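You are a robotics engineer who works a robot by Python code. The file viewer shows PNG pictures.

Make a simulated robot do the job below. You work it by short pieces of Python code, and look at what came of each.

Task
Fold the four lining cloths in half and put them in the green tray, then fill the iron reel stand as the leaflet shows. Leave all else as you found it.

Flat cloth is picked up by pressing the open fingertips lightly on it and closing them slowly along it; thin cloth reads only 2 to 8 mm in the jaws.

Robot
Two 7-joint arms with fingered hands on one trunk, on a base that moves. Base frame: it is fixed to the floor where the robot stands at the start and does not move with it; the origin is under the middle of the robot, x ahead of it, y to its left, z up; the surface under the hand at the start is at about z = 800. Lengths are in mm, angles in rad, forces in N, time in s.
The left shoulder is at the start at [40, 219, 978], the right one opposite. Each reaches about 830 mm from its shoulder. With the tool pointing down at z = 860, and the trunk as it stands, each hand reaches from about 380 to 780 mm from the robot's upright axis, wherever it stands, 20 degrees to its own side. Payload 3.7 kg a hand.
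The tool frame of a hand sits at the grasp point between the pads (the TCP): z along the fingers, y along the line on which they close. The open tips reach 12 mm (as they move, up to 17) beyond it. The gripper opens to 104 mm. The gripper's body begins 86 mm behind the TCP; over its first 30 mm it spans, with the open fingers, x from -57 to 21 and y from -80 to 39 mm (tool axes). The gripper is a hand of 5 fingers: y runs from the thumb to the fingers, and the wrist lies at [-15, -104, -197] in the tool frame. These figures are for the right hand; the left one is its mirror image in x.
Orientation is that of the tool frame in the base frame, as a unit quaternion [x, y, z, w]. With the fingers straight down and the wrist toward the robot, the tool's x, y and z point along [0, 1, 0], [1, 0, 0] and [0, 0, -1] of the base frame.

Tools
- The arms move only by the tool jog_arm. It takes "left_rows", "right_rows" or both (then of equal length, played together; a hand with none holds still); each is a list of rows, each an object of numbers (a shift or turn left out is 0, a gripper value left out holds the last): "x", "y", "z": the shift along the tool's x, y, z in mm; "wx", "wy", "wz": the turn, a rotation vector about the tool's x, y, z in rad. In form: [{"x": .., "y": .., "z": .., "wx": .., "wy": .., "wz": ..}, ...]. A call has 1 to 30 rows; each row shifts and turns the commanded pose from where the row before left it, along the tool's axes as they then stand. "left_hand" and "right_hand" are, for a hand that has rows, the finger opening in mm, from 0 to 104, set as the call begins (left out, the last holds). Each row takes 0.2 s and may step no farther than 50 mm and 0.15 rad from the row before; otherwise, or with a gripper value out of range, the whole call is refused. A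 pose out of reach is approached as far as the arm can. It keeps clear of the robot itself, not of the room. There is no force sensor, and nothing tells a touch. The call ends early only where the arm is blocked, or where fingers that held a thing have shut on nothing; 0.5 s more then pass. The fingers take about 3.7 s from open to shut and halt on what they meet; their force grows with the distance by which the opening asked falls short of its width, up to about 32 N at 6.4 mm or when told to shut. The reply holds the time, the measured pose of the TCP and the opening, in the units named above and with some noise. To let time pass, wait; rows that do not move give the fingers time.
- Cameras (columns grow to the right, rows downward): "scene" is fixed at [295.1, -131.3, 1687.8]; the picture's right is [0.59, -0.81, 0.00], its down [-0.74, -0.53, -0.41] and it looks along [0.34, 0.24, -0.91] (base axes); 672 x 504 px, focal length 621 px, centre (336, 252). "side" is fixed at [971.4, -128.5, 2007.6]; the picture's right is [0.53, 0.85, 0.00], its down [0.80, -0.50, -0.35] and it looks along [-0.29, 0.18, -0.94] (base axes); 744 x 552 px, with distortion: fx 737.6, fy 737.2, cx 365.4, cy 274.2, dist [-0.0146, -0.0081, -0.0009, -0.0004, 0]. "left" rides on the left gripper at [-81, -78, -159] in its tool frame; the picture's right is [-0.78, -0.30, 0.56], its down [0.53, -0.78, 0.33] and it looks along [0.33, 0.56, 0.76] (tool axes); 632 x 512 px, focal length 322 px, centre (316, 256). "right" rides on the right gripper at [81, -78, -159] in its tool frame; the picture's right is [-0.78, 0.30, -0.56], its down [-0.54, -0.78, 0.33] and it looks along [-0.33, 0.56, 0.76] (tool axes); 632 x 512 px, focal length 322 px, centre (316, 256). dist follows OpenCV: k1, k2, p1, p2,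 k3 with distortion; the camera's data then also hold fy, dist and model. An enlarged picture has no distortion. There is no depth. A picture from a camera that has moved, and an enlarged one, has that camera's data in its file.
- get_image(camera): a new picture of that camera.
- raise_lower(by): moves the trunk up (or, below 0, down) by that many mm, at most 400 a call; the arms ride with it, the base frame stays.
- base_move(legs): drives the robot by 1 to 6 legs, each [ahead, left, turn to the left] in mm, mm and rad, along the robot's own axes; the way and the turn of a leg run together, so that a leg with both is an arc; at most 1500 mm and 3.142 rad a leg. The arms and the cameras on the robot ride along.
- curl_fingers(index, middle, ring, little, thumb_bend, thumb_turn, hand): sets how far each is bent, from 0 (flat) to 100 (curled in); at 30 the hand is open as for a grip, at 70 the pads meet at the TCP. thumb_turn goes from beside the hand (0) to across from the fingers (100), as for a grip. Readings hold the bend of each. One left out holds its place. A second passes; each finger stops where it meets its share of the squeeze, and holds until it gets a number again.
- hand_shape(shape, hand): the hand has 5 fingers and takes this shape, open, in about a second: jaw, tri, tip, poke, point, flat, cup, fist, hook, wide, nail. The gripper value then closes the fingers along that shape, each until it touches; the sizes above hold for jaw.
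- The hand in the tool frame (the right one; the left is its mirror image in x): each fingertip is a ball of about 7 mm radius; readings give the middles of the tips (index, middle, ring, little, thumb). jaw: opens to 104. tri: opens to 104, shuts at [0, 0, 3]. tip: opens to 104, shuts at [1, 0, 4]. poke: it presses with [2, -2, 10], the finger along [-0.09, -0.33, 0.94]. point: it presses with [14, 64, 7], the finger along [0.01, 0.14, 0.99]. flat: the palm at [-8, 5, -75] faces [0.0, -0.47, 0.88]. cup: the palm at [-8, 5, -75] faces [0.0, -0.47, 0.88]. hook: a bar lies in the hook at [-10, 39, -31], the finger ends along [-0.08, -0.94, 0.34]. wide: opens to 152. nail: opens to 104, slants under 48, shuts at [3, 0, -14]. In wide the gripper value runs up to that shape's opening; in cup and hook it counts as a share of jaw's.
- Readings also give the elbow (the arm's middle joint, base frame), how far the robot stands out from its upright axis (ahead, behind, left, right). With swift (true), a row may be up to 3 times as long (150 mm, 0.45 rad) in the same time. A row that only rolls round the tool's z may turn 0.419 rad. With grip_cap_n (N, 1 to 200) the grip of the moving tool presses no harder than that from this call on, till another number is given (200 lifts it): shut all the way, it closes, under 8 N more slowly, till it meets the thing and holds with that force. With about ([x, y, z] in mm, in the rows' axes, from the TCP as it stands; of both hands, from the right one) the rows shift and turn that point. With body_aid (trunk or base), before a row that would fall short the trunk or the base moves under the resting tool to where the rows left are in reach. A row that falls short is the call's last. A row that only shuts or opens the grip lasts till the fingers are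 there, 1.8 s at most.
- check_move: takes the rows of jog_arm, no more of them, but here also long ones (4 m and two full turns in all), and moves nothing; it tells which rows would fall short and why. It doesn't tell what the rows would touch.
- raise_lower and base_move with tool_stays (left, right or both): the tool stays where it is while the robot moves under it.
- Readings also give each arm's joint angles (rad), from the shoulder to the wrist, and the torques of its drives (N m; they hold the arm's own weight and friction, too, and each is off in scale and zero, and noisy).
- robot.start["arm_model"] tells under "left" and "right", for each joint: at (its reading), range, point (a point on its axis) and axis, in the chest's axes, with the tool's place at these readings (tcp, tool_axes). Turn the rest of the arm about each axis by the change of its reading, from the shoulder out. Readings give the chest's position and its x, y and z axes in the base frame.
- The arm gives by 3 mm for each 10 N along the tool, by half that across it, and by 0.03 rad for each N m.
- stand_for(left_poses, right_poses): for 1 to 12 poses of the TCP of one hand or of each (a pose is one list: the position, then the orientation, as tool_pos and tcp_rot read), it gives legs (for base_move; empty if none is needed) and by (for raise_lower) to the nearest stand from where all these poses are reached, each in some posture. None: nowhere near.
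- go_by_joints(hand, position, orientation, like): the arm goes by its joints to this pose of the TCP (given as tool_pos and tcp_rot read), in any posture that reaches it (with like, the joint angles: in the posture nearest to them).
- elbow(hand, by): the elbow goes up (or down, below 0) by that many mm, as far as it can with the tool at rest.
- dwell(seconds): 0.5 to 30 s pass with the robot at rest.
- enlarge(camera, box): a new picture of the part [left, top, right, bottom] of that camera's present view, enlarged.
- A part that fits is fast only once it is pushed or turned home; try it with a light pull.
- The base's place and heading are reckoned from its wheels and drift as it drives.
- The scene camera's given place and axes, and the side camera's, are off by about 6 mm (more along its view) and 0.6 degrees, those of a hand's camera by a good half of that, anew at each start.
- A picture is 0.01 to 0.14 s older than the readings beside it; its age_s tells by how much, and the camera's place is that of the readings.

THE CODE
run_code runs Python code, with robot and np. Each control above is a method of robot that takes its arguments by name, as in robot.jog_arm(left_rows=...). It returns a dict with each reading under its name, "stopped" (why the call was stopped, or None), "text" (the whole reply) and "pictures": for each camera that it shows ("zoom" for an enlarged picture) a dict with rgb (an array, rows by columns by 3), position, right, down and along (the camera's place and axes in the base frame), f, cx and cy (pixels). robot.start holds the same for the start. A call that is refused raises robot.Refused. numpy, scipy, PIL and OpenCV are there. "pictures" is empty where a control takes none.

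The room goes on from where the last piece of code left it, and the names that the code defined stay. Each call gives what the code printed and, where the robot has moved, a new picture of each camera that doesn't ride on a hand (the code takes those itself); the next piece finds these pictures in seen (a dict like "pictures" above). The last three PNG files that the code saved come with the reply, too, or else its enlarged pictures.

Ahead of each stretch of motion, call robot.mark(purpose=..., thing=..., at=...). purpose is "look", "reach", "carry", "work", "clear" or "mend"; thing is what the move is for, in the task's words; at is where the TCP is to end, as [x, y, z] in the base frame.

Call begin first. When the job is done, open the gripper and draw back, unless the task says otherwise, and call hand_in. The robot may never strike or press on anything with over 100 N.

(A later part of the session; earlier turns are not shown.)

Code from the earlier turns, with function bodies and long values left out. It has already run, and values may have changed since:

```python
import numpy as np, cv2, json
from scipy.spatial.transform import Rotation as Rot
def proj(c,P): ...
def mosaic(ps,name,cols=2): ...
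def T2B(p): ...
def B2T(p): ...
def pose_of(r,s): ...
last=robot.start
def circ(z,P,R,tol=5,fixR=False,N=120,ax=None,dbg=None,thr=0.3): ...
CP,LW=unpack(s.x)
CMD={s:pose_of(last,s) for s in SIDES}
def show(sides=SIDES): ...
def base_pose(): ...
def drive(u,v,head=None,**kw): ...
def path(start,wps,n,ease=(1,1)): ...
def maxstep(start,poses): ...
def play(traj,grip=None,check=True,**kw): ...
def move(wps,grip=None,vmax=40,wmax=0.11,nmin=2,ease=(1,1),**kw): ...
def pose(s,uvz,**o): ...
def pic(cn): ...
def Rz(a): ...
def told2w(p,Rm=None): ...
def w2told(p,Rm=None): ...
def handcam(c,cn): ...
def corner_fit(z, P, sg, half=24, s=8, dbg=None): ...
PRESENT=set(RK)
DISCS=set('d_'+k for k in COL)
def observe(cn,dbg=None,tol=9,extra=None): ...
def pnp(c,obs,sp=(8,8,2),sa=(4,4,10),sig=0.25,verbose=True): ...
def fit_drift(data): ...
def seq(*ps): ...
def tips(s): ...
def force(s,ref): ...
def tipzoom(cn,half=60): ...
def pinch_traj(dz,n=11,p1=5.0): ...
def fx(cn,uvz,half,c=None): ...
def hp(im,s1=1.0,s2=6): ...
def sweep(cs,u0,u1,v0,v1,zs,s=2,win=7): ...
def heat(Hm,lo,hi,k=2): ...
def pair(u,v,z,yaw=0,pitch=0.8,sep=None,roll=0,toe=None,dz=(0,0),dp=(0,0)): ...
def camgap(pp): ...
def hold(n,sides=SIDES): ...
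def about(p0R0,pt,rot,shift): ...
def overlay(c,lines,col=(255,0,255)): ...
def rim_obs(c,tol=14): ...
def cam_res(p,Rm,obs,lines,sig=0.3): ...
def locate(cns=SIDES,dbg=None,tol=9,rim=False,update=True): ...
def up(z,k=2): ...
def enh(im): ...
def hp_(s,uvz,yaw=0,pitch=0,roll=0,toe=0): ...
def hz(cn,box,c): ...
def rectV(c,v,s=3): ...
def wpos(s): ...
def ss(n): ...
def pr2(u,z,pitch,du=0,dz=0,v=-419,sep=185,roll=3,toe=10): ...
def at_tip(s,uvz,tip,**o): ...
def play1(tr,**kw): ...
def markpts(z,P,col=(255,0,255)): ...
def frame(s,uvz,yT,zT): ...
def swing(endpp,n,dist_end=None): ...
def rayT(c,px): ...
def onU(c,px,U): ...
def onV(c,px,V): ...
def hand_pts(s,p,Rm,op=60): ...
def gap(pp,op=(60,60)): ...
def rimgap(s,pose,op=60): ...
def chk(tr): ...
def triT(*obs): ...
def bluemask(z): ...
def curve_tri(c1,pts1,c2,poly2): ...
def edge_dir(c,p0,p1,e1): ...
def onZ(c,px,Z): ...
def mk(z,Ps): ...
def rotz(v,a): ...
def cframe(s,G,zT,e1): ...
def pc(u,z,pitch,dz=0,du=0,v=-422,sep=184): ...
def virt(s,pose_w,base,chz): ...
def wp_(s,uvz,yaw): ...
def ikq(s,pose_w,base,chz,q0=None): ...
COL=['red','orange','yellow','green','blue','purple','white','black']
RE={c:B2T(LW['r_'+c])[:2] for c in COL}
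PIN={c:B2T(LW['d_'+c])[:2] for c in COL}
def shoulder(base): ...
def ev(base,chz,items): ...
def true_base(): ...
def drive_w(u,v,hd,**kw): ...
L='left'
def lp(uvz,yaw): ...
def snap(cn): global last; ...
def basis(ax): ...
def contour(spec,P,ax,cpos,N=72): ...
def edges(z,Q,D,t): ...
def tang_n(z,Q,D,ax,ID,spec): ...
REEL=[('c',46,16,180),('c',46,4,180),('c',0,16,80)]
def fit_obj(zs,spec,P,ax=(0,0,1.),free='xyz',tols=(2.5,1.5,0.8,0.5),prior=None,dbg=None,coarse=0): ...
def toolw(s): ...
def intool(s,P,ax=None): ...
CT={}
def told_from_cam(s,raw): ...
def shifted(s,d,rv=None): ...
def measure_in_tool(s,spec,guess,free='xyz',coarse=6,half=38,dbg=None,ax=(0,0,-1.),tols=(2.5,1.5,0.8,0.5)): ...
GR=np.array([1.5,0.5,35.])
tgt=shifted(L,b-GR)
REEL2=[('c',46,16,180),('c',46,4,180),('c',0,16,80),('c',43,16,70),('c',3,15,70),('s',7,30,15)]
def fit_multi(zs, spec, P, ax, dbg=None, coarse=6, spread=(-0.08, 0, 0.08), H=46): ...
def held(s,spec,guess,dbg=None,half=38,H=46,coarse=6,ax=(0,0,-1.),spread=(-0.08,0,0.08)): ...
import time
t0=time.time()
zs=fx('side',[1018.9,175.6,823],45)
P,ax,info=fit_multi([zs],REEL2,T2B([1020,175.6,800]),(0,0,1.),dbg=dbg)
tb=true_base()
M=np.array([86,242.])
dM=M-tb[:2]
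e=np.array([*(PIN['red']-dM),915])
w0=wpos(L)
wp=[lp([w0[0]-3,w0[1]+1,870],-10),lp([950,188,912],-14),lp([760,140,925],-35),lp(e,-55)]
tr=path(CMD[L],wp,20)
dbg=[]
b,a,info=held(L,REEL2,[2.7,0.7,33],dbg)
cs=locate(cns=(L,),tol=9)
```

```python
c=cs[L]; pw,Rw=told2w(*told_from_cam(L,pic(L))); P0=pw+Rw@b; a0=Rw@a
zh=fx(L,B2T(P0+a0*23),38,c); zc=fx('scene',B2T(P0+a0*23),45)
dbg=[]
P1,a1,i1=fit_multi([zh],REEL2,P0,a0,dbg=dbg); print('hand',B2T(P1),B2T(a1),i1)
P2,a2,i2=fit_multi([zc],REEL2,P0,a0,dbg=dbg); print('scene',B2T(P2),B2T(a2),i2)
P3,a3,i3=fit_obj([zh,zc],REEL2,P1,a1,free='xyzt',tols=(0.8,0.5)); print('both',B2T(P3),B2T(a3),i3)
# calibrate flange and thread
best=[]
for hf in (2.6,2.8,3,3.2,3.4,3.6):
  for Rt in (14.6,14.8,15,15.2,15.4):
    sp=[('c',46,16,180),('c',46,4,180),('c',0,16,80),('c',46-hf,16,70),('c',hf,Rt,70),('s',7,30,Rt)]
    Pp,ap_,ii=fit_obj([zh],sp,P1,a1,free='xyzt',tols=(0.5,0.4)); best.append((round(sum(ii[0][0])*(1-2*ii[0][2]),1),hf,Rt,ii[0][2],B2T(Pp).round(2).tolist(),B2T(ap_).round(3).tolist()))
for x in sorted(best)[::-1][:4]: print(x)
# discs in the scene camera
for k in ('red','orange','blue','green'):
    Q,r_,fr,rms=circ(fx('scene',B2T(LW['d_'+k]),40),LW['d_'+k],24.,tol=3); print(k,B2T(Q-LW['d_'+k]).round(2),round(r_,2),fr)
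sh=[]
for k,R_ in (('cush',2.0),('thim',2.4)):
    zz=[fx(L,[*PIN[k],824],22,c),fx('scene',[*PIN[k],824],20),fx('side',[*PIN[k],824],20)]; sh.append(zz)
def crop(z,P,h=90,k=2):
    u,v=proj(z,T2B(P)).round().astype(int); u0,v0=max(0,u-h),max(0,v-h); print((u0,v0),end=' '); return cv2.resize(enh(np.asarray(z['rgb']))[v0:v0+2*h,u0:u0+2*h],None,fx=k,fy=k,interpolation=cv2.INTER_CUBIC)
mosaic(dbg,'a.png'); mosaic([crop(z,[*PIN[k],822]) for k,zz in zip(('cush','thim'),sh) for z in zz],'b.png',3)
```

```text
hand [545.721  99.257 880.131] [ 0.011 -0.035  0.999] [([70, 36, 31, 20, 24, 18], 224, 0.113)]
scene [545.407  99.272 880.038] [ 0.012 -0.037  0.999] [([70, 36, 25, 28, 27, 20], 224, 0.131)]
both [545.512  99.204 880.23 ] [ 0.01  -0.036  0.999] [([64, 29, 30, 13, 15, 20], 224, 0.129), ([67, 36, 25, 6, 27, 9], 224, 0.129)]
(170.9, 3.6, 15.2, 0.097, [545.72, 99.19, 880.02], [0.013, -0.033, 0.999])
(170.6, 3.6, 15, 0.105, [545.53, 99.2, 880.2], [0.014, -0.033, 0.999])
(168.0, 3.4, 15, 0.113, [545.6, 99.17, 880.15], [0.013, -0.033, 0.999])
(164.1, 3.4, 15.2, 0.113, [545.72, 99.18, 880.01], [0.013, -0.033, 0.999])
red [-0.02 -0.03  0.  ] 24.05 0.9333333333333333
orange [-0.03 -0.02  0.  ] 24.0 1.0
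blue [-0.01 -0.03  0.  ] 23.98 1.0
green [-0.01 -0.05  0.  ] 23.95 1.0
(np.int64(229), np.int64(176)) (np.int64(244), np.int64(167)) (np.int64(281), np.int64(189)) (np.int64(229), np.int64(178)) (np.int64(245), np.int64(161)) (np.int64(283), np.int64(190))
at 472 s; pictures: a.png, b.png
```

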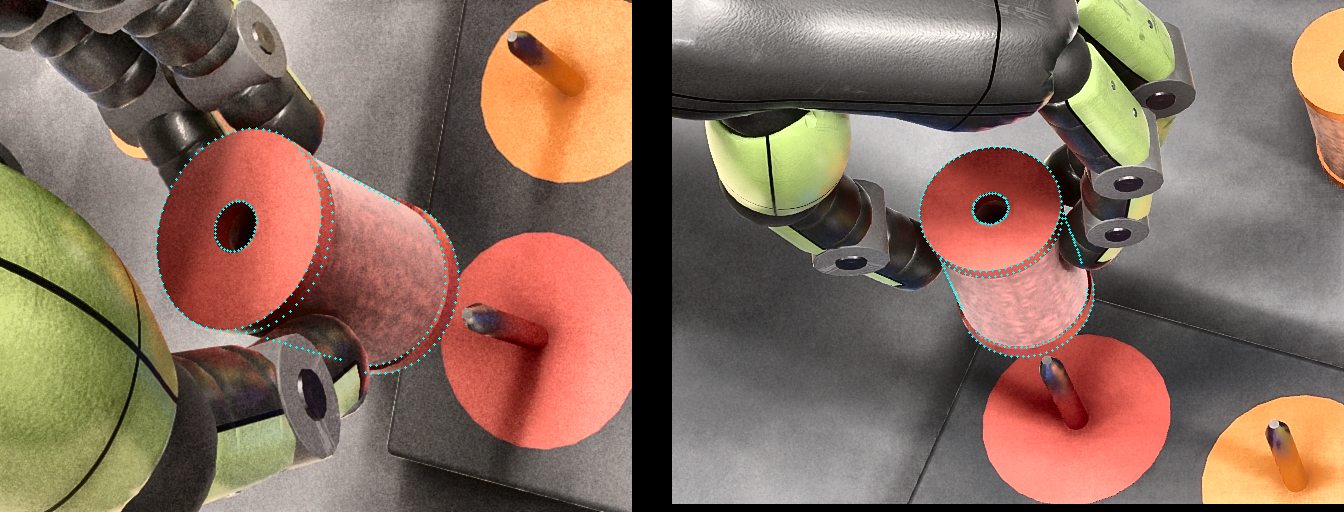

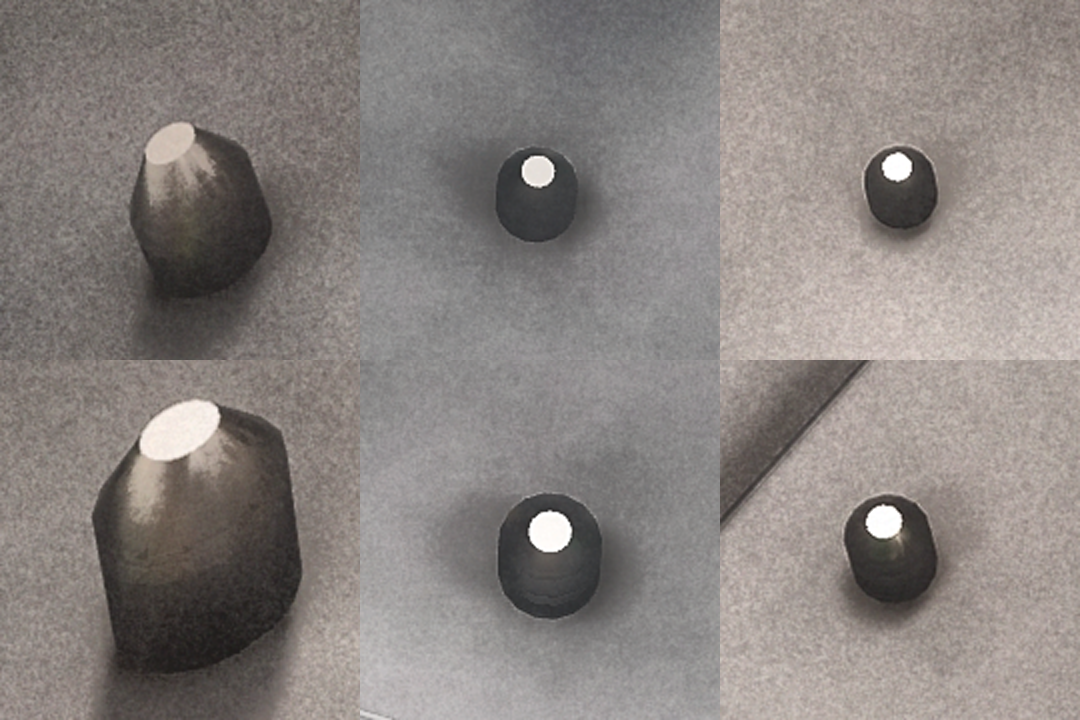

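```python
T1=triT((sh[0][0],(229+85,176+71.5)),(sh[0][1],(244+89,167+85.5)),(sh[0][2],(281+88.5,189+83))); T2=triT((sh[1][0],(229+90,178+35)),(sh[1][1],(245+95,161+85.5)),(sh[1][2],(283+82,190+80.5)))
print(T1,T2); PIN['cush']=T1[0][:2]; PIN['thim']=T2[0][:2]
REEL2=[('c',46,16,180),('c',46,4,180),('c',0,16,80),('c',42.2,16,70),('c',3.8,15.1,70),('s',7,30,15.1)]
def corr_pose(s,P,a,PT,base=None):
    """pose that takes the held thing from (P,a) (world) to upright at PT (table frame)"""
    p,Rm=told2w(*(CMD[s] if base is None else base)); w=np.cross(a,[0,0,1.]); n=np.linalg.norm(w); Rc_=Rot.from_rotvec(w/n*np.arcsin(n) if n>1e-9 else w).as_matrix()
    return w2told(Rc_@(p-P)+T2B(np.array(PT,float)),Rc_@Rm)
def see_held(s,spec,b,a,H=46,half=38,dbg=None,cams=('hand','scene'),coarse=5):
    out={}
    raw=pic(s); pw,Rw=told2w(*told_from_cam(s,raw)); P0=pw+Rw@b; a0=Rw@a
    for cn in cams:
        if cn=='hand':
            c=locate(cns=(s,),tol=6,update=False)[s]; z=fx(s,B2T(P0+a0*H/2),half,c)
        else: z=fx(cn,B2T(P0+a0*H/2),half+7)
        P,ax,info=fit_multi([z],spec,P0,a0,dbg=dbg,H=H,coarse=coarse,spread=(-0.04,0,0.04)); out[cn]=(P,ax); print(' ',cn,B2T(P).round(2),B2T(ax).round(3),info)
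    return out
hov=corr_pose(L,P3,a3,[*PIN['red'],855])
r=move({L:[hov]},vmax=12,nmin=3); show((L,))
dbg=[]; o=see_held(L,REEL2,b,a,dbg=dbg); print(PIN['red']); mosaic(dbg,'a.png')
```

```text
(array([ 537.1, -154.3,  826.3]), [0.0, 0.0, 0.0]) (array([ 471.2, -154.4,  830.3]), [0.0, 0.0, 0.0])
left T [539.864  85.624 889.1  ] err [0.002 0.328 0.005] rot mrad [ 2.122  5.013 -0.148] grip 25.3 elbowT [ 570.146  471.33  1092.1  ]
   q [1.227, 1.166, -1.388, 2.29, 0.815, -1.161, 1.042] tq [10.23, 1.94, 7.22, 0.84, -0.6, 0.48, 0.11]
t 473.2 base T [ 91.144 239.945   0.   ] -0.456 chest [  89.974  241.736 1135.9  ]
drift T [ 3.63  -3.403  0.   ] mrad 30.3
  left rest [ 0.002 -0.002 -0.913] [ 3.078 -3.683  0.003] ['r_yellow', 'r_green', 'r_black', 'd_black', 'd_red', 'd_green', 'd_purple', 'd_white', 'd_yellow', 'd_orange', 'd_blue'] rim 0 rms 0.05
  hand [542.88  98.87 854.38] [ 0.007 -0.001  1.   ] [([71, 36, 31, 24, 28, 19], 224, 0.092)]
  scene [543.07  99.36 853.16] [ 0.009 -0.003  1.   ] [([72, 36, 30, 27, 28, 23], 224, 0.106)]
[542.204  99.671]
at 473 s; pictures: scene, side, a.png
```

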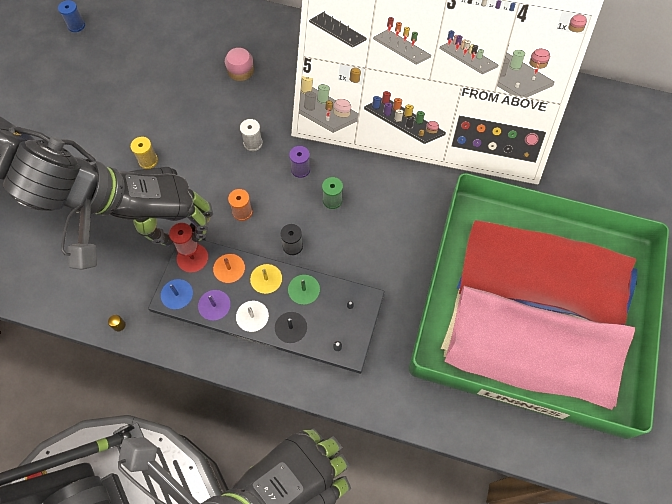

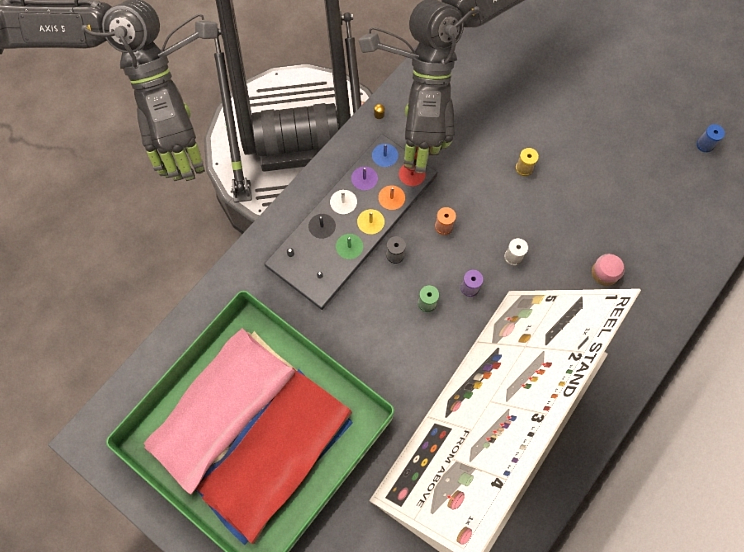

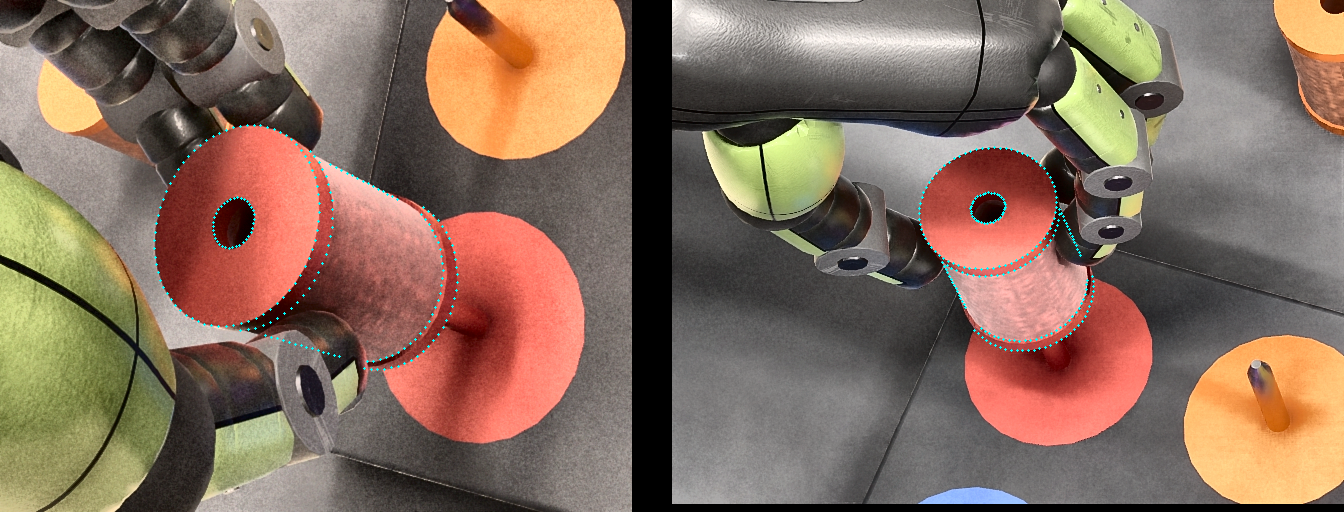

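```python
P,ax=o['hand']; ref=last
ent=corr_pose(L,P,ax,[*PIN['red'],851]); seat=corr_pose(L,P,ax,[*PIN['red'],811.2])
def lin(p0,p1,fr): return [(p0[0]+(p1[0]-p0[0])*f,p1[1]) for f in fr]
tr=[ent]+lin(ent,seat,[0.12,0.3,0.52,0.72,0.87,0.95,1.0])
r=play({L:tr}); show((L,)); print('force',B2T(force(L,ref)).round(1))
dbg=[]; o=see_held(L,REEL2,b,a,dbg=dbg); print(held(L,REEL2,b,spread=(0,))); mosaic(dbg,'a.png')
```

```text
left T [538.821  85.673 848.9  ] err [-0.133 -0.486  3.006] rot mrad [-5.265  1.21  -0.038] grip 25.3 elbowT [ 567.106  471.13  1075.   ]
   q [1.119, 1.15, -1.428, 2.262, 0.656, -1.091, 1.091] tq [7.44, 2.39, 4.93, 1.24, -0.06, 0.38, 0.09]
t 475.0 base T [ 91.144 239.945   0.   ] -0.456 chest [  89.441  242.03  1136.   ]
force [ 3.1 -1.7  4.1]
drift T [ 3.879 -3.091  0.   ] mrad 29.7
  left rest [ 0.003 -0.001 -1.878] [ 2.934 -3.61  -0.03 ] ['r_green', 'r_black', 'd_black', 'd_red', 'd_green', 'd_purple', 'd_white', 'd_yellow', 'd_orange', 'd_blue'] rim 0 rms 0.05
  hand [542.65  98.96 813.84] [-0.002  0.004  1.   ] [([71, 36, 31, 28, 27, 19], 224, 0.096)]
  scene [541.88  98.69 815.7 ] [-0.002 -0.005  1.   ] [([72, 36, 32, 28, 28, 26], 224, 0.106)]
(array([ 2.821,  0.498, 32.964]), array([-0.   ,  0.042, -0.999]), [([70, 36, 31, 27, 27, 20], 224, 0.097)])
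at 475 s; pictures: scene, side, a.png
```

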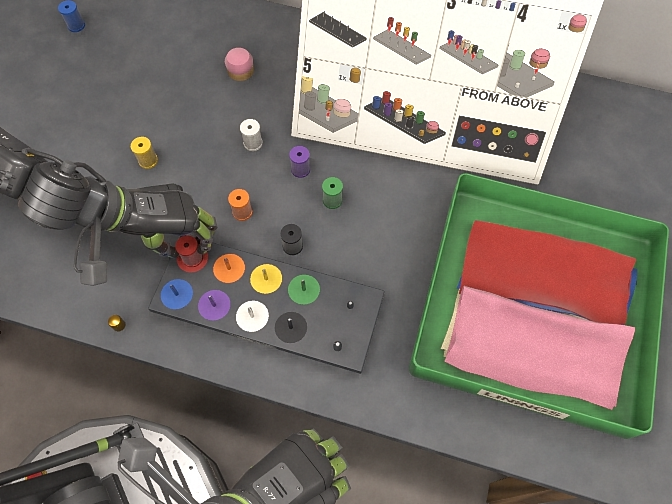

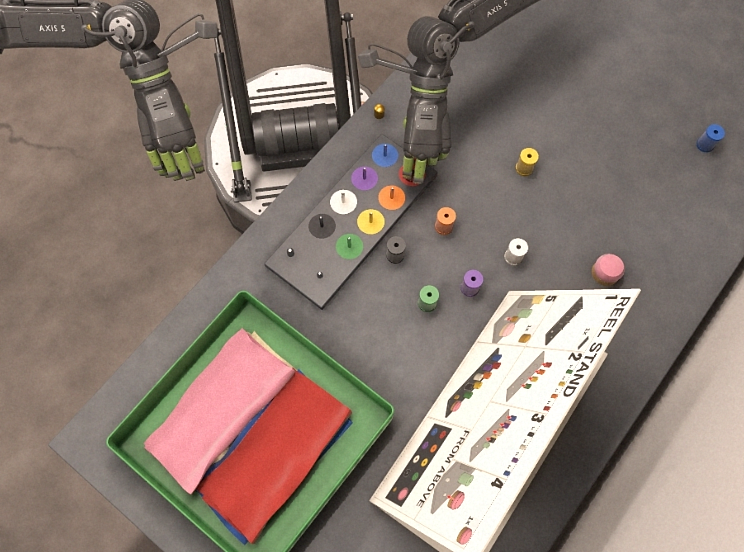

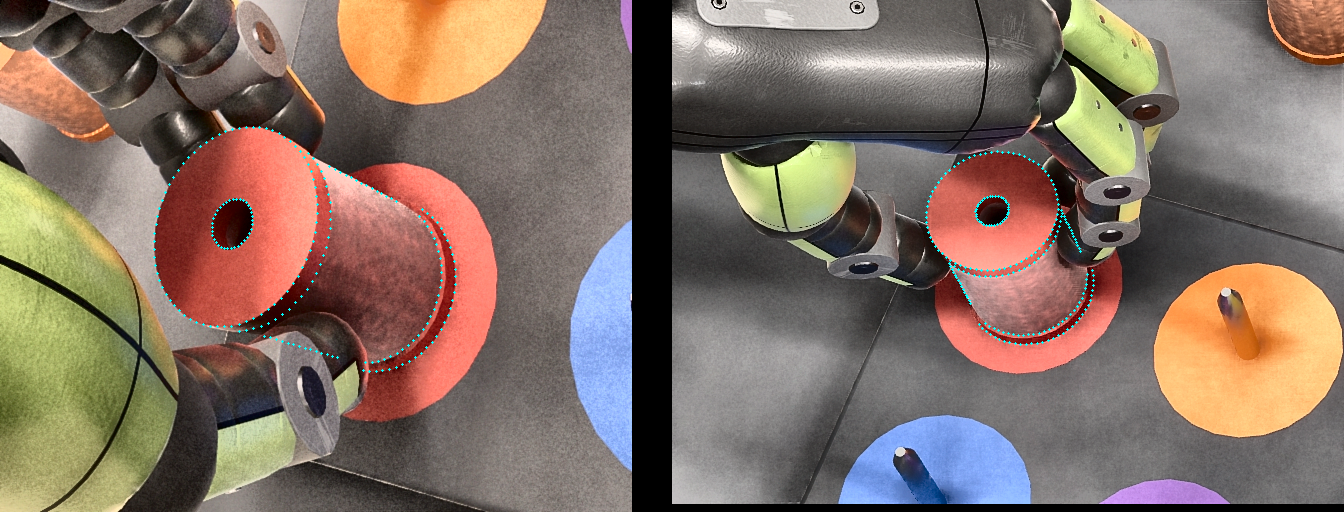

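```python
robot.mark(purpose='work',thing='red reel',at=[float(x) for x in CMD[L][0]+[0,0,6]])
up_=(CMD[L][0]+[0,0,6],CMD[L][1]); r=play({L:lin(CMD[L],up_,[0.5,1.0])}); show((L,)); print('force',B2T(force(L,ref)).round(1))
dbg=[]; o=see_held(L,REEL2,b,a,dbg=dbg); print(held(L,REEL2,b,spread=(0,))); mosaic(dbg,'a.png')
```

```text
left T [538.633  85.74  851.7  ] err [-0.322 -0.42  -0.194] rot mrad [-1.294  1.688 -0.007] grip 25.5 elbowT [ 567.2    471.097 1076.1  ]
   q [1.127, 1.152, -1.422, 2.267, 0.672, -1.101, 1.087] tq [10.84, 4.02, 7.09, 1.97, -0.53, 0.36, 0.09]
t 475.7 base T [ 91.144 239.945   0.   ] -0.456 chest [  90.035  241.609 1135.9  ]
force [ 4.7 -5.9 -5.8]
drift T [ 3.938 -3.438  0.   ] mrad 29.8
  left rest [ 0.003 -0.002 -2.776] [ 2.509 -3.519 -0.02 ] ['r_green', 'r_black', 'd_black', 'd_red', 'd_green', 'd_purple', 'd_white', 'd_yellow', 'd_orange', 'd_blue'] rim 0 rms 0.05
  hand [542.13  98.83 815.46] [0.    0.007 1.   ] [([70, 36, 31, 26, 28, 22], 224, 0.102)]
  scene [542.24  99.63 814.79] [ 0.    -0.005  1.   ] [([72, 36, 26, 28, 28, 21], 224, 0.083)]
(array([ 4.311,  3.425, 35.285]), array([-0.014, -0.006, -1.   ]), [([62, 36, 28, 27, 14, 19], 224, 0.131)])
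at 476 s; pictures: scene, side, a.png
```

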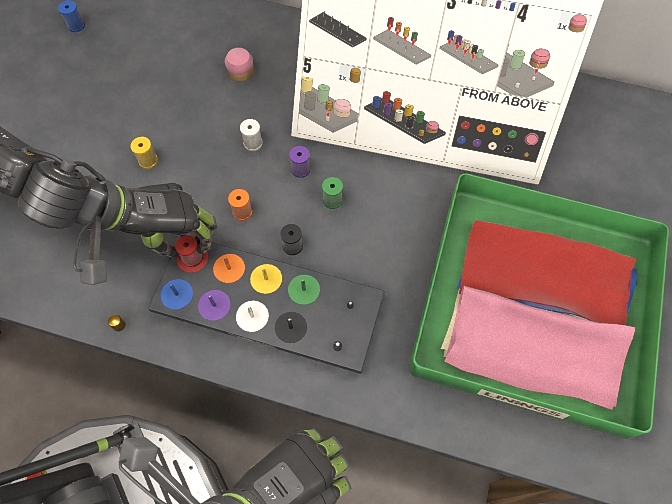

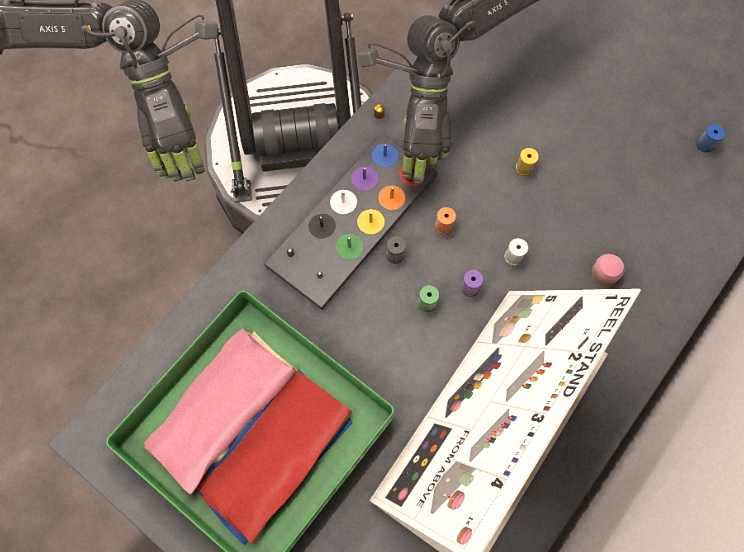

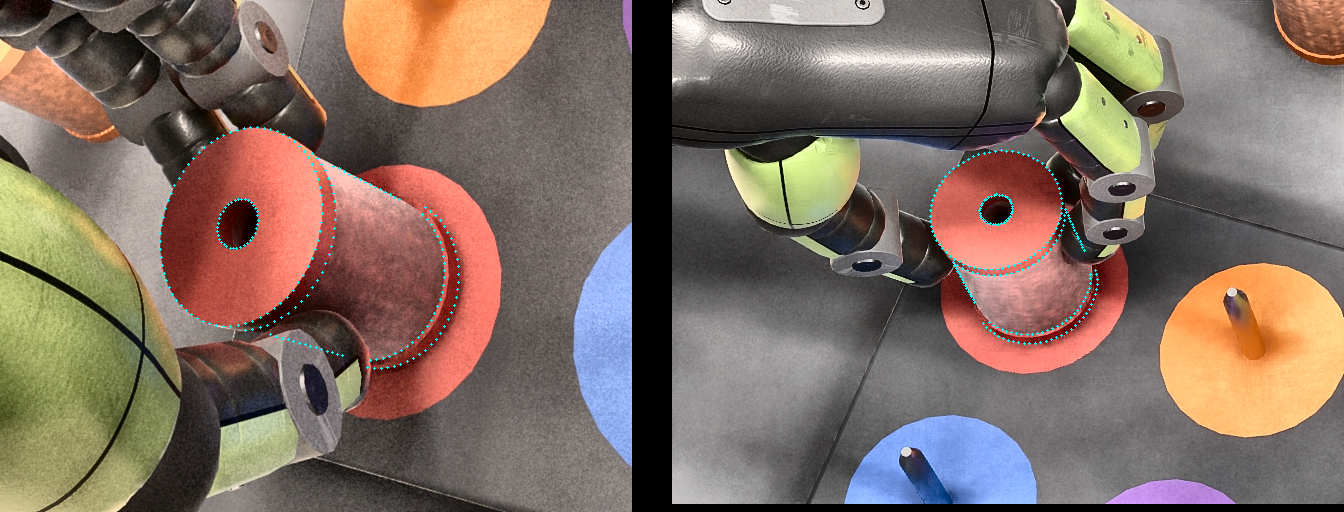

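```python
up_=(CMD[L][0]+[0,0,4],CMD[L][1]); r=play({L:[up_]}); show((L,)); print('force',B2T(force(L,ref)).round(1))
dbg=[]; o=see_held(L,REEL2,b,a,dbg=dbg); print(held(L,REEL2,b)); mosaic(dbg,'a.png')
```

```text
left T [539.182  86.395 856.1  ] err [0.228 0.235 0.206] rot mrad [-3.279  1.449 -0.023] grip 25.5 elbowT [ 567.533  472.04  1077.9  ]
   q [1.134, 1.157, -1.417, 2.272, 0.686, -1.105, 1.082] tq [10.46, 3.62, 7.29, 2.15, -0.55, 0.33, 0.05]
t 476.2 base T [ 91.144 239.945   0.   ] -0.456 chest [  89.974  241.736 1135.9  ]
force [ 4.8 -5.2 -5.4]
drift T [ 3.837 -3.36   0.   ] mrad 29.9
  left rest [ 0.002 -0.002 -2.667] [ 2.121 -3.47  -0.016] ['r_green', 'r_black', 'd_black', 'd_red', 'd_green', 'd_purple', 'd_white', 'd_yellow', 'd_orange', 'd_blue'] rim 0 rms 0.05
  hand [542.1   99.17 819.94] [-0.002  0.012  1.   ] [([71, 36, 32, 26, 28, 20], 224, 0.092)]
  scene [539.64  97.23 823.86] [0.018 0.019 1.   ] [([71, 36, 31, 28, 28, 22], 224, 0.108)]
(array([ 1.925,  0.647, 33.631]), array([ 0.005,  0.032, -0.999]), [([71, 36, 30, 26, 28, 19], 224, 0.096)])
at 476 s; pictures: scene, side, a.png
```

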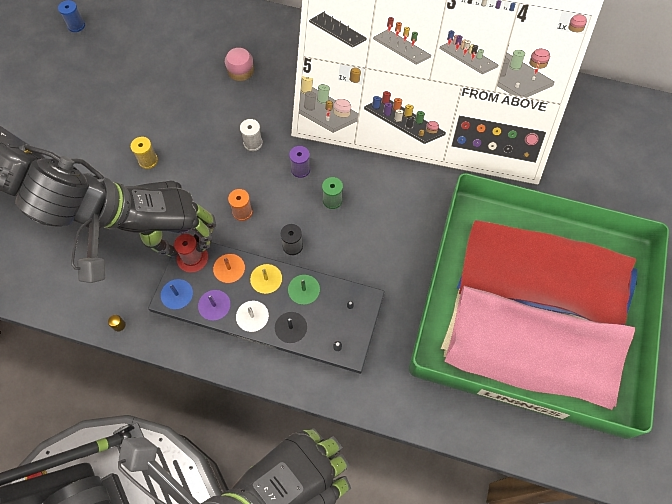

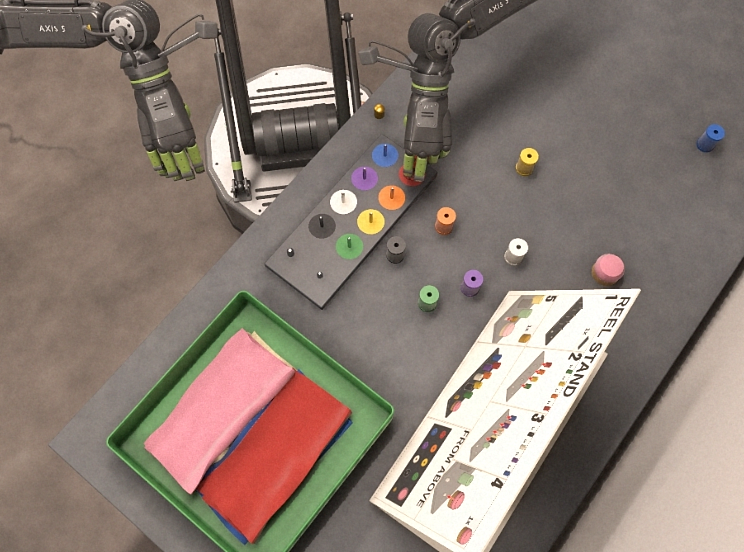

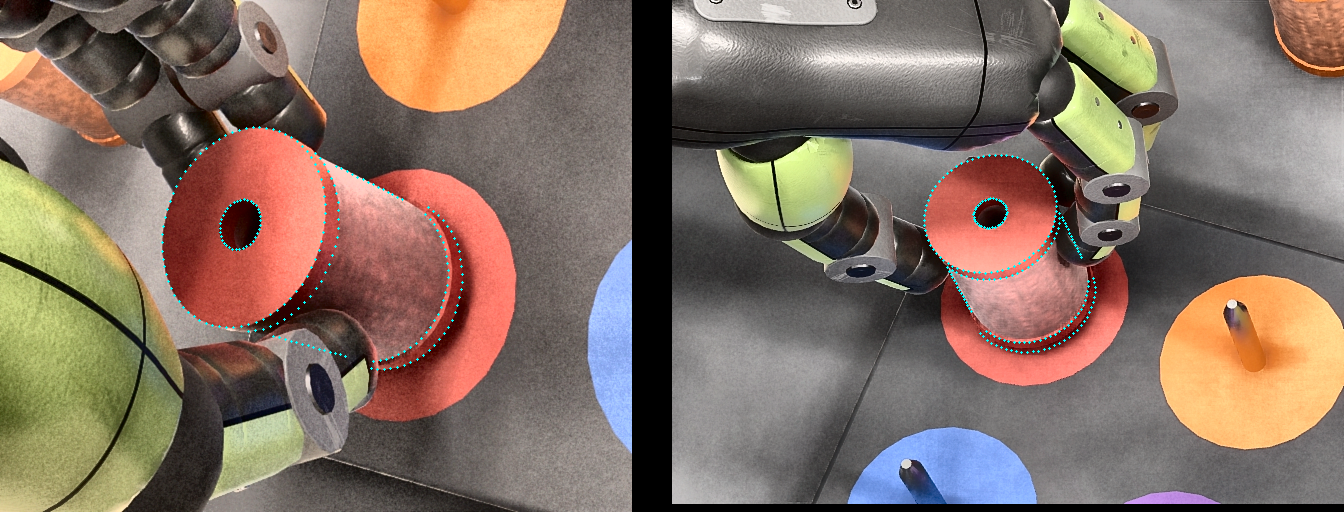

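```python
P,ax=o['hand']
top=corr_pose(L,P,ax,[*PIN['red'],852]); seat=corr_pose(L,P,ax,[*PIN['red'],805.5])
tr=lin(CMD[L],top,[0.2,0.6,0.9,1.0])+lin(top,seat,[0.06,0.25,0.5,0.72,0.85,0.94,1.0])
r=play1({L:tr},left_hand=18.,grip_cap_n=28); show((L,)); print('force',B2T(force(L,ref)).round(1))
zA=fx('scene',[*PIN['red'],837],40)
dbg=[]; o=see_held(L,REEL2,b,a,dbg=dbg,cams=('hand',)); 
e=(pose_of(last,L)[0]-CMD[L][0])[2]
up_=(CMD[L][0]+[0,0,8.7+4.5],CMD[L][1]); r=play({L:lin(CMD[L],up_,[0.5,0.8,1.0])}); show((L,)); print('force',B2T(force(L,ref)).round(1))
zB=fx('scene',[*PIN['red'],837],40); o=see_held(L,REEL2,b,a,dbg=dbg,cams=('hand',)); mosaic(dbg+[zA,zB],'a.png')
```

```text
left T [539.548  85.629 848.2  ] err [ 0.422 -0.593  6.738] rot mrad [-8.926 -3.152  0.086] grip 23.0 elbowT [ 568.171  468.739 1076.   ]
   q [1.134, 1.145, -1.443, 2.253, 0.663, -1.093, 1.089] tq [6.33, 1.94, 2.83, 0.46, 0.43, 0.03, -0.01]
t 478.6 base T [ 91.144 239.945   0.   ] -0.456 chest [  88.254  242.874 1136.3  ]
force [ 2.  -0.6  9.5]
drift T [ 3.94  -3.179  0.   ] mrad 29.9
  left rest [ 0.003 -0.001 -1.774] [ 0.868 -3.204 -0.017] ['r_green', 'r_black', 'd_black', 'd_red', 'd_green', 'd_purple', 'd_white', 'd_yellow', 'd_orange', 'd_blue'] rim 0 rms 0.05
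  hand [543.33  98.84 813.88] [-0.002  0.002  1.   ] [([71, 36, 32, 26, 27, 17], 224, 0.102)]
left T [538.921  85.956 854.4  ] err [-0.205 -0.266 -0.262] rot mrad [-1.664  3.74  -2.604] grip 22.5 elbowT [ 568.293  468.484 1079.1  ]
   q [1.15, 1.148, -1.433, 2.264, 0.696, -1.114, 1.077] tq [10.94, 3.42, 7.28, 1.68, -0.51, 0.32, 0.07]
t 479.5 base T [ 91.111 239.851   0.   ] -0.456 chest [  89.535  241.997 1136.2  ]
force [ 3.4 -4.3 -4.7]
drift T [ 3.819 -3.661  0.   ] mrad 30.1
  left rest [ 0.002 -0.003 -1.835] [ 3.704 -4.06  -0.006] ['r_yellow', 'r_green', 'r_black', 'd_black', 'd_red', 'd_green', 'd_purple', 'd_white', 'd_yellow', 'd_orange', 'd_blue'] rim 0 rms 0.05
  hand [542.29  99.13 819.43] [-0.004 -0.003  1.   ] [([70, 36, 32, 27, 28, 19], 224, 0.097)]
at 480 s; pictures: scene, side, a.png
```

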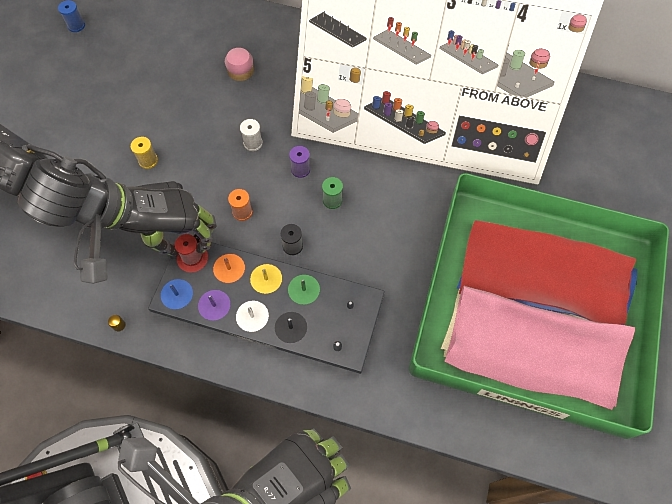

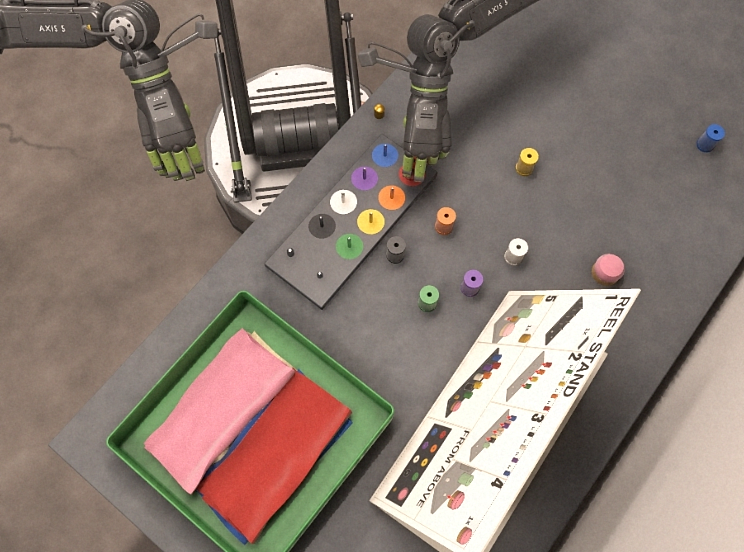

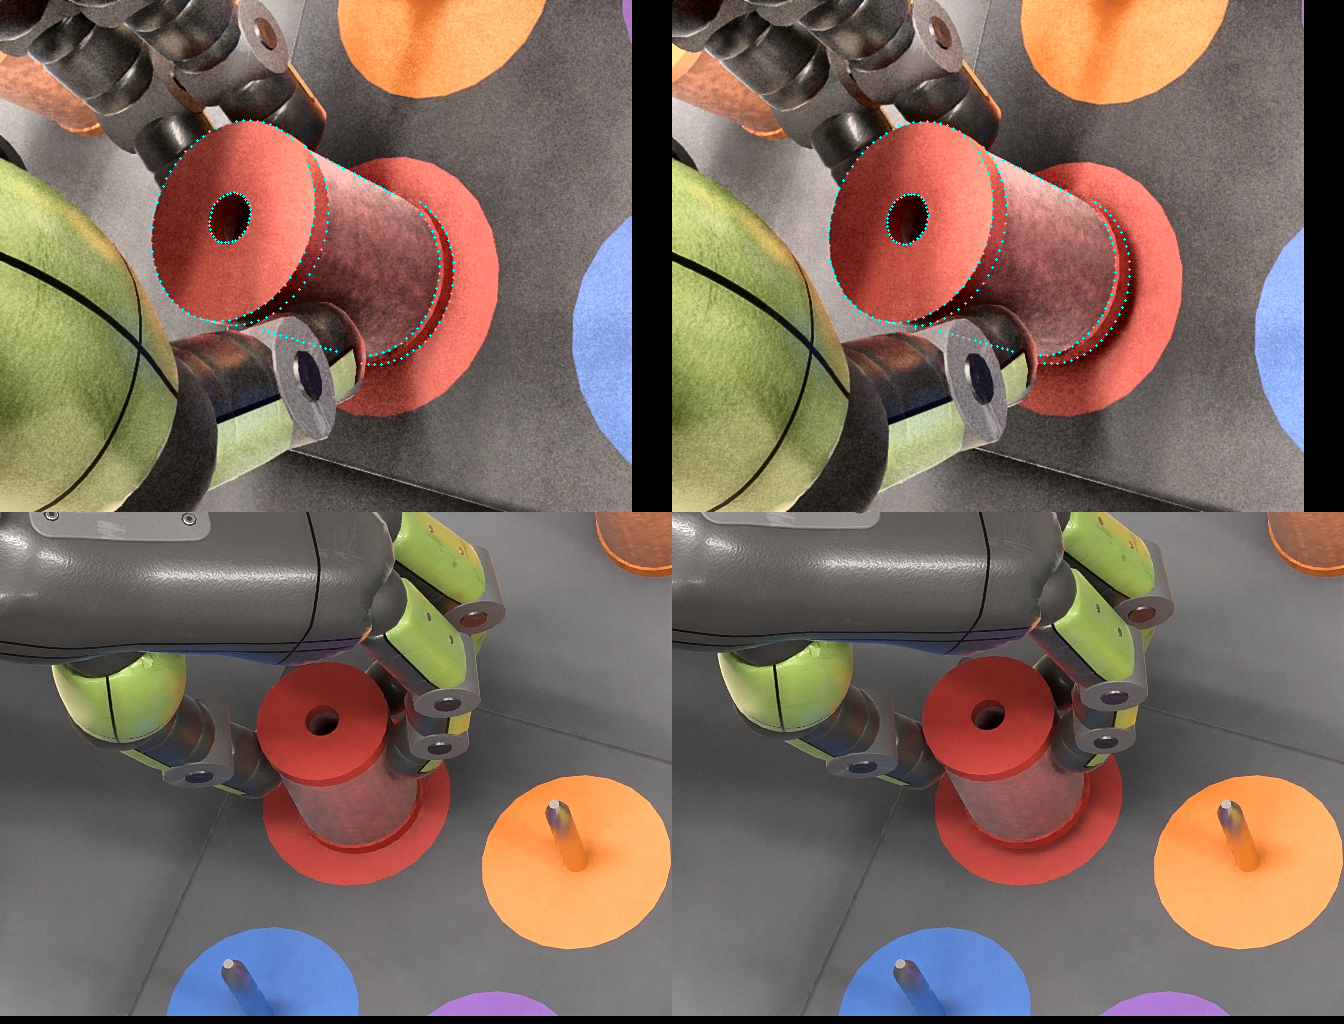

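```python
P,ax=o['hand']
robot.mark(purpose='carry',thing='red reel',at=[float(x) for x in corr_pose(L,P,ax,[*PIN['red'],813.2])[0]])
r=play({L:lin(CMD[L],corr_pose(L,P,ax,[*PIN['red'],813.2]),[0.7,1.0])})
# obstacles as upright cylinders: name -> (xy, R, top)
OBS={c:(RE[c],16,846.) for c in COL}; OBS['cush']=(RE['cush'],24,838.); OBS['thim']=(RE['thim'],11,828.)
PINS={c:(PIN[c],3,850.) for c in COL}; PINS['cush']=(PIN['cush'],5,827.); PINS['thim']=(PIN['thim'],6,831.)
def tri_pts(s,pose,op):
    h=op/2+7
    A=[((-9,h,4),8),((9,h,4),8),((0,-h,2),8),((-9,h+8,-12),9),((9,h+10,-12),9),((0,-h-6,-13),10),((-9,h*0.5+28,-35),10),((9,h*0.5+32,-35),10),((0,-h*0.5-20,-38),13),((27,15,-38),11),((42,15,-48),11),((-5,-35,-75),22)]
    Pp=np.array([x[0] for x in A],float)
    if s=='right': Pp[:,0]*=-1
    q,Rw=told2w(*pose); return B2T(Pp@Rw.T+q),np.array([x[1] for x in A],float)
def clear(s,tr,op,skip=(),load=None):
    worst=(999,None)
    poses=[CMD[s]]+list(tr); dense=[(a[0]+(b[0]-a[0])*f,b[1]) for a,b in zip(poses[:-1],poses[1:]) for f in (0.33,0.66,1)]
    for p in dense:
        A,ra=tri_pts(s,p,op)
        for k,(xy,R_,top) in list(OBS.items())+[('pin_'+k,v) for k,v in PINS.items()]:
            if k in skip: continue
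            d=(np.hypot(np.maximum(0,np.linalg.norm(A[:,:2]-xy,axis=1)-R_),np.maximum(0,A[:,2]-top))-ra).min()
            if load is not None:
                q,Rw=told2w(*p); B=B2T(q+Rw@load[0]); d=min(d,np.hypot(max(0,np.linalg.norm(B[:2]-xy)-R_-load[1]),max(0,B[2]-top)))
            if d<worst[0]: worst=(round(float(d),1),k)
    return worst
def fit_rows(s,wps,vmax=38,wmax=0.11,nmin=3,ease=(1,1)):
    for n in range(nmin,28):
        tr=path(CMD[s],wps,n,ease); m=maxstep(CMD[s],tr)
        if m[0]<=vmax and m[1]<=wmax: break
    return tr
def placed(name,top=860.2):
    OBS[name]=(PIN[name],OBS[name][1],top); PRESENT.discard('r_'+name); DISCS.discard('d_'+name) if False else None
def release_and_reach(s,name,nxt,yaw,op=47,zh=874,zup=890,still=2,via=None,label=None,go=True):
    w0=B2T(told2w(CMD[s][0])); R0=CMD[s][1]; e=np.array([*RE[nxt],zh]); fin=hp_(s,e,yaw=yaw); fin=(fin[0]-fin[1]@np.array([GR[0],GR[1],0]),fin[1])
    def mid(f,z):
        p=CMD[s][0]+(fin[0]-CMD[s][0])*f; p[2]=z; return (p,Rot.from_rotvec(Rot.from_matrix(fin[1]@R0.T).as_rotvec()*f).as_matrix()@R0)
    d=np.linalg.norm((fin[0]-CMD[s][0])[:2])
    wps=[mid(0,zup-14),mid(min(0.3,30/d),zup+2),mid(1-min(0.35,45/d),max(zup-2,zh+10)),fin]
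    tr=[CMD[s]]*still+fit_rows(s,wps); cl_=clear(s,tr,op,skip=(name,'pin_'+name)); c2=clear(s,tr[still+4:],op,skip=('pin_'+name,)) if False else None
    print('rows',len(tr),'clear',cl_); assert cl_[0]>2
    if not go: return tr
    robot.mark(purpose='reach',thing=label or nxt+' reel',at=[float(x) for x in fin[0]-[0,0,38]])
    return play1({s:tr},**{s+'_hand':float(op)})
GR=np.array([2.3,2.3,35.])
placed('red')
r=release_and_reach(L,'red','orange',-45); show((L,))
dbg=[]; b,a,info=measure_in_tool(L,REEL2,[2.3,2.3,74],dbg=dbg); print(b,info)
P,ax,info=fit_obj([fx('scene',[*PIN['red'],837],40),fx('side',[*PIN['red'],837],40)],REEL2,T2B([*PIN['red'],814.2]),free='xyzt',coarse=2,dbg=dbg); print(B2T(P),ax,info)
mosaic(dbg,'a.png')
```

```text
rows 7 clear (17.6, 'pin_orange')
left T [641.143  40.869 872.4  ] err [-0.193 -0.286 -0.1  ] rot mrad [-2.782  3.5   -3.206] grip 47.8 elbowT [ 580.842  422.911 1083.3  ]
   q [1.258, 1.007, -1.384, 1.869, 0.88, -1.121, 0.948] tq [13.14, 2.15, 8.1, 1.34, -0.56, 0.5, 0.16]
t 483.1 base T [ 91.144 239.945   0.   ] -0.456 chest [  89.94   241.642 1135.8  ]
[ 2.83   1.752 70.925] [([69, 36, 32, 28, 28, 22], 224, 0.074)]
[542.595 100.211 814.134] [-0.    -0.002  1.   ] [([72, 36, 32, 28, 21, 22], 224, 0.101), ([72, 36, 32, 28, 14, 23], 224, 0.104)]
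at 483 s; pictures: scene, side, a.png
```

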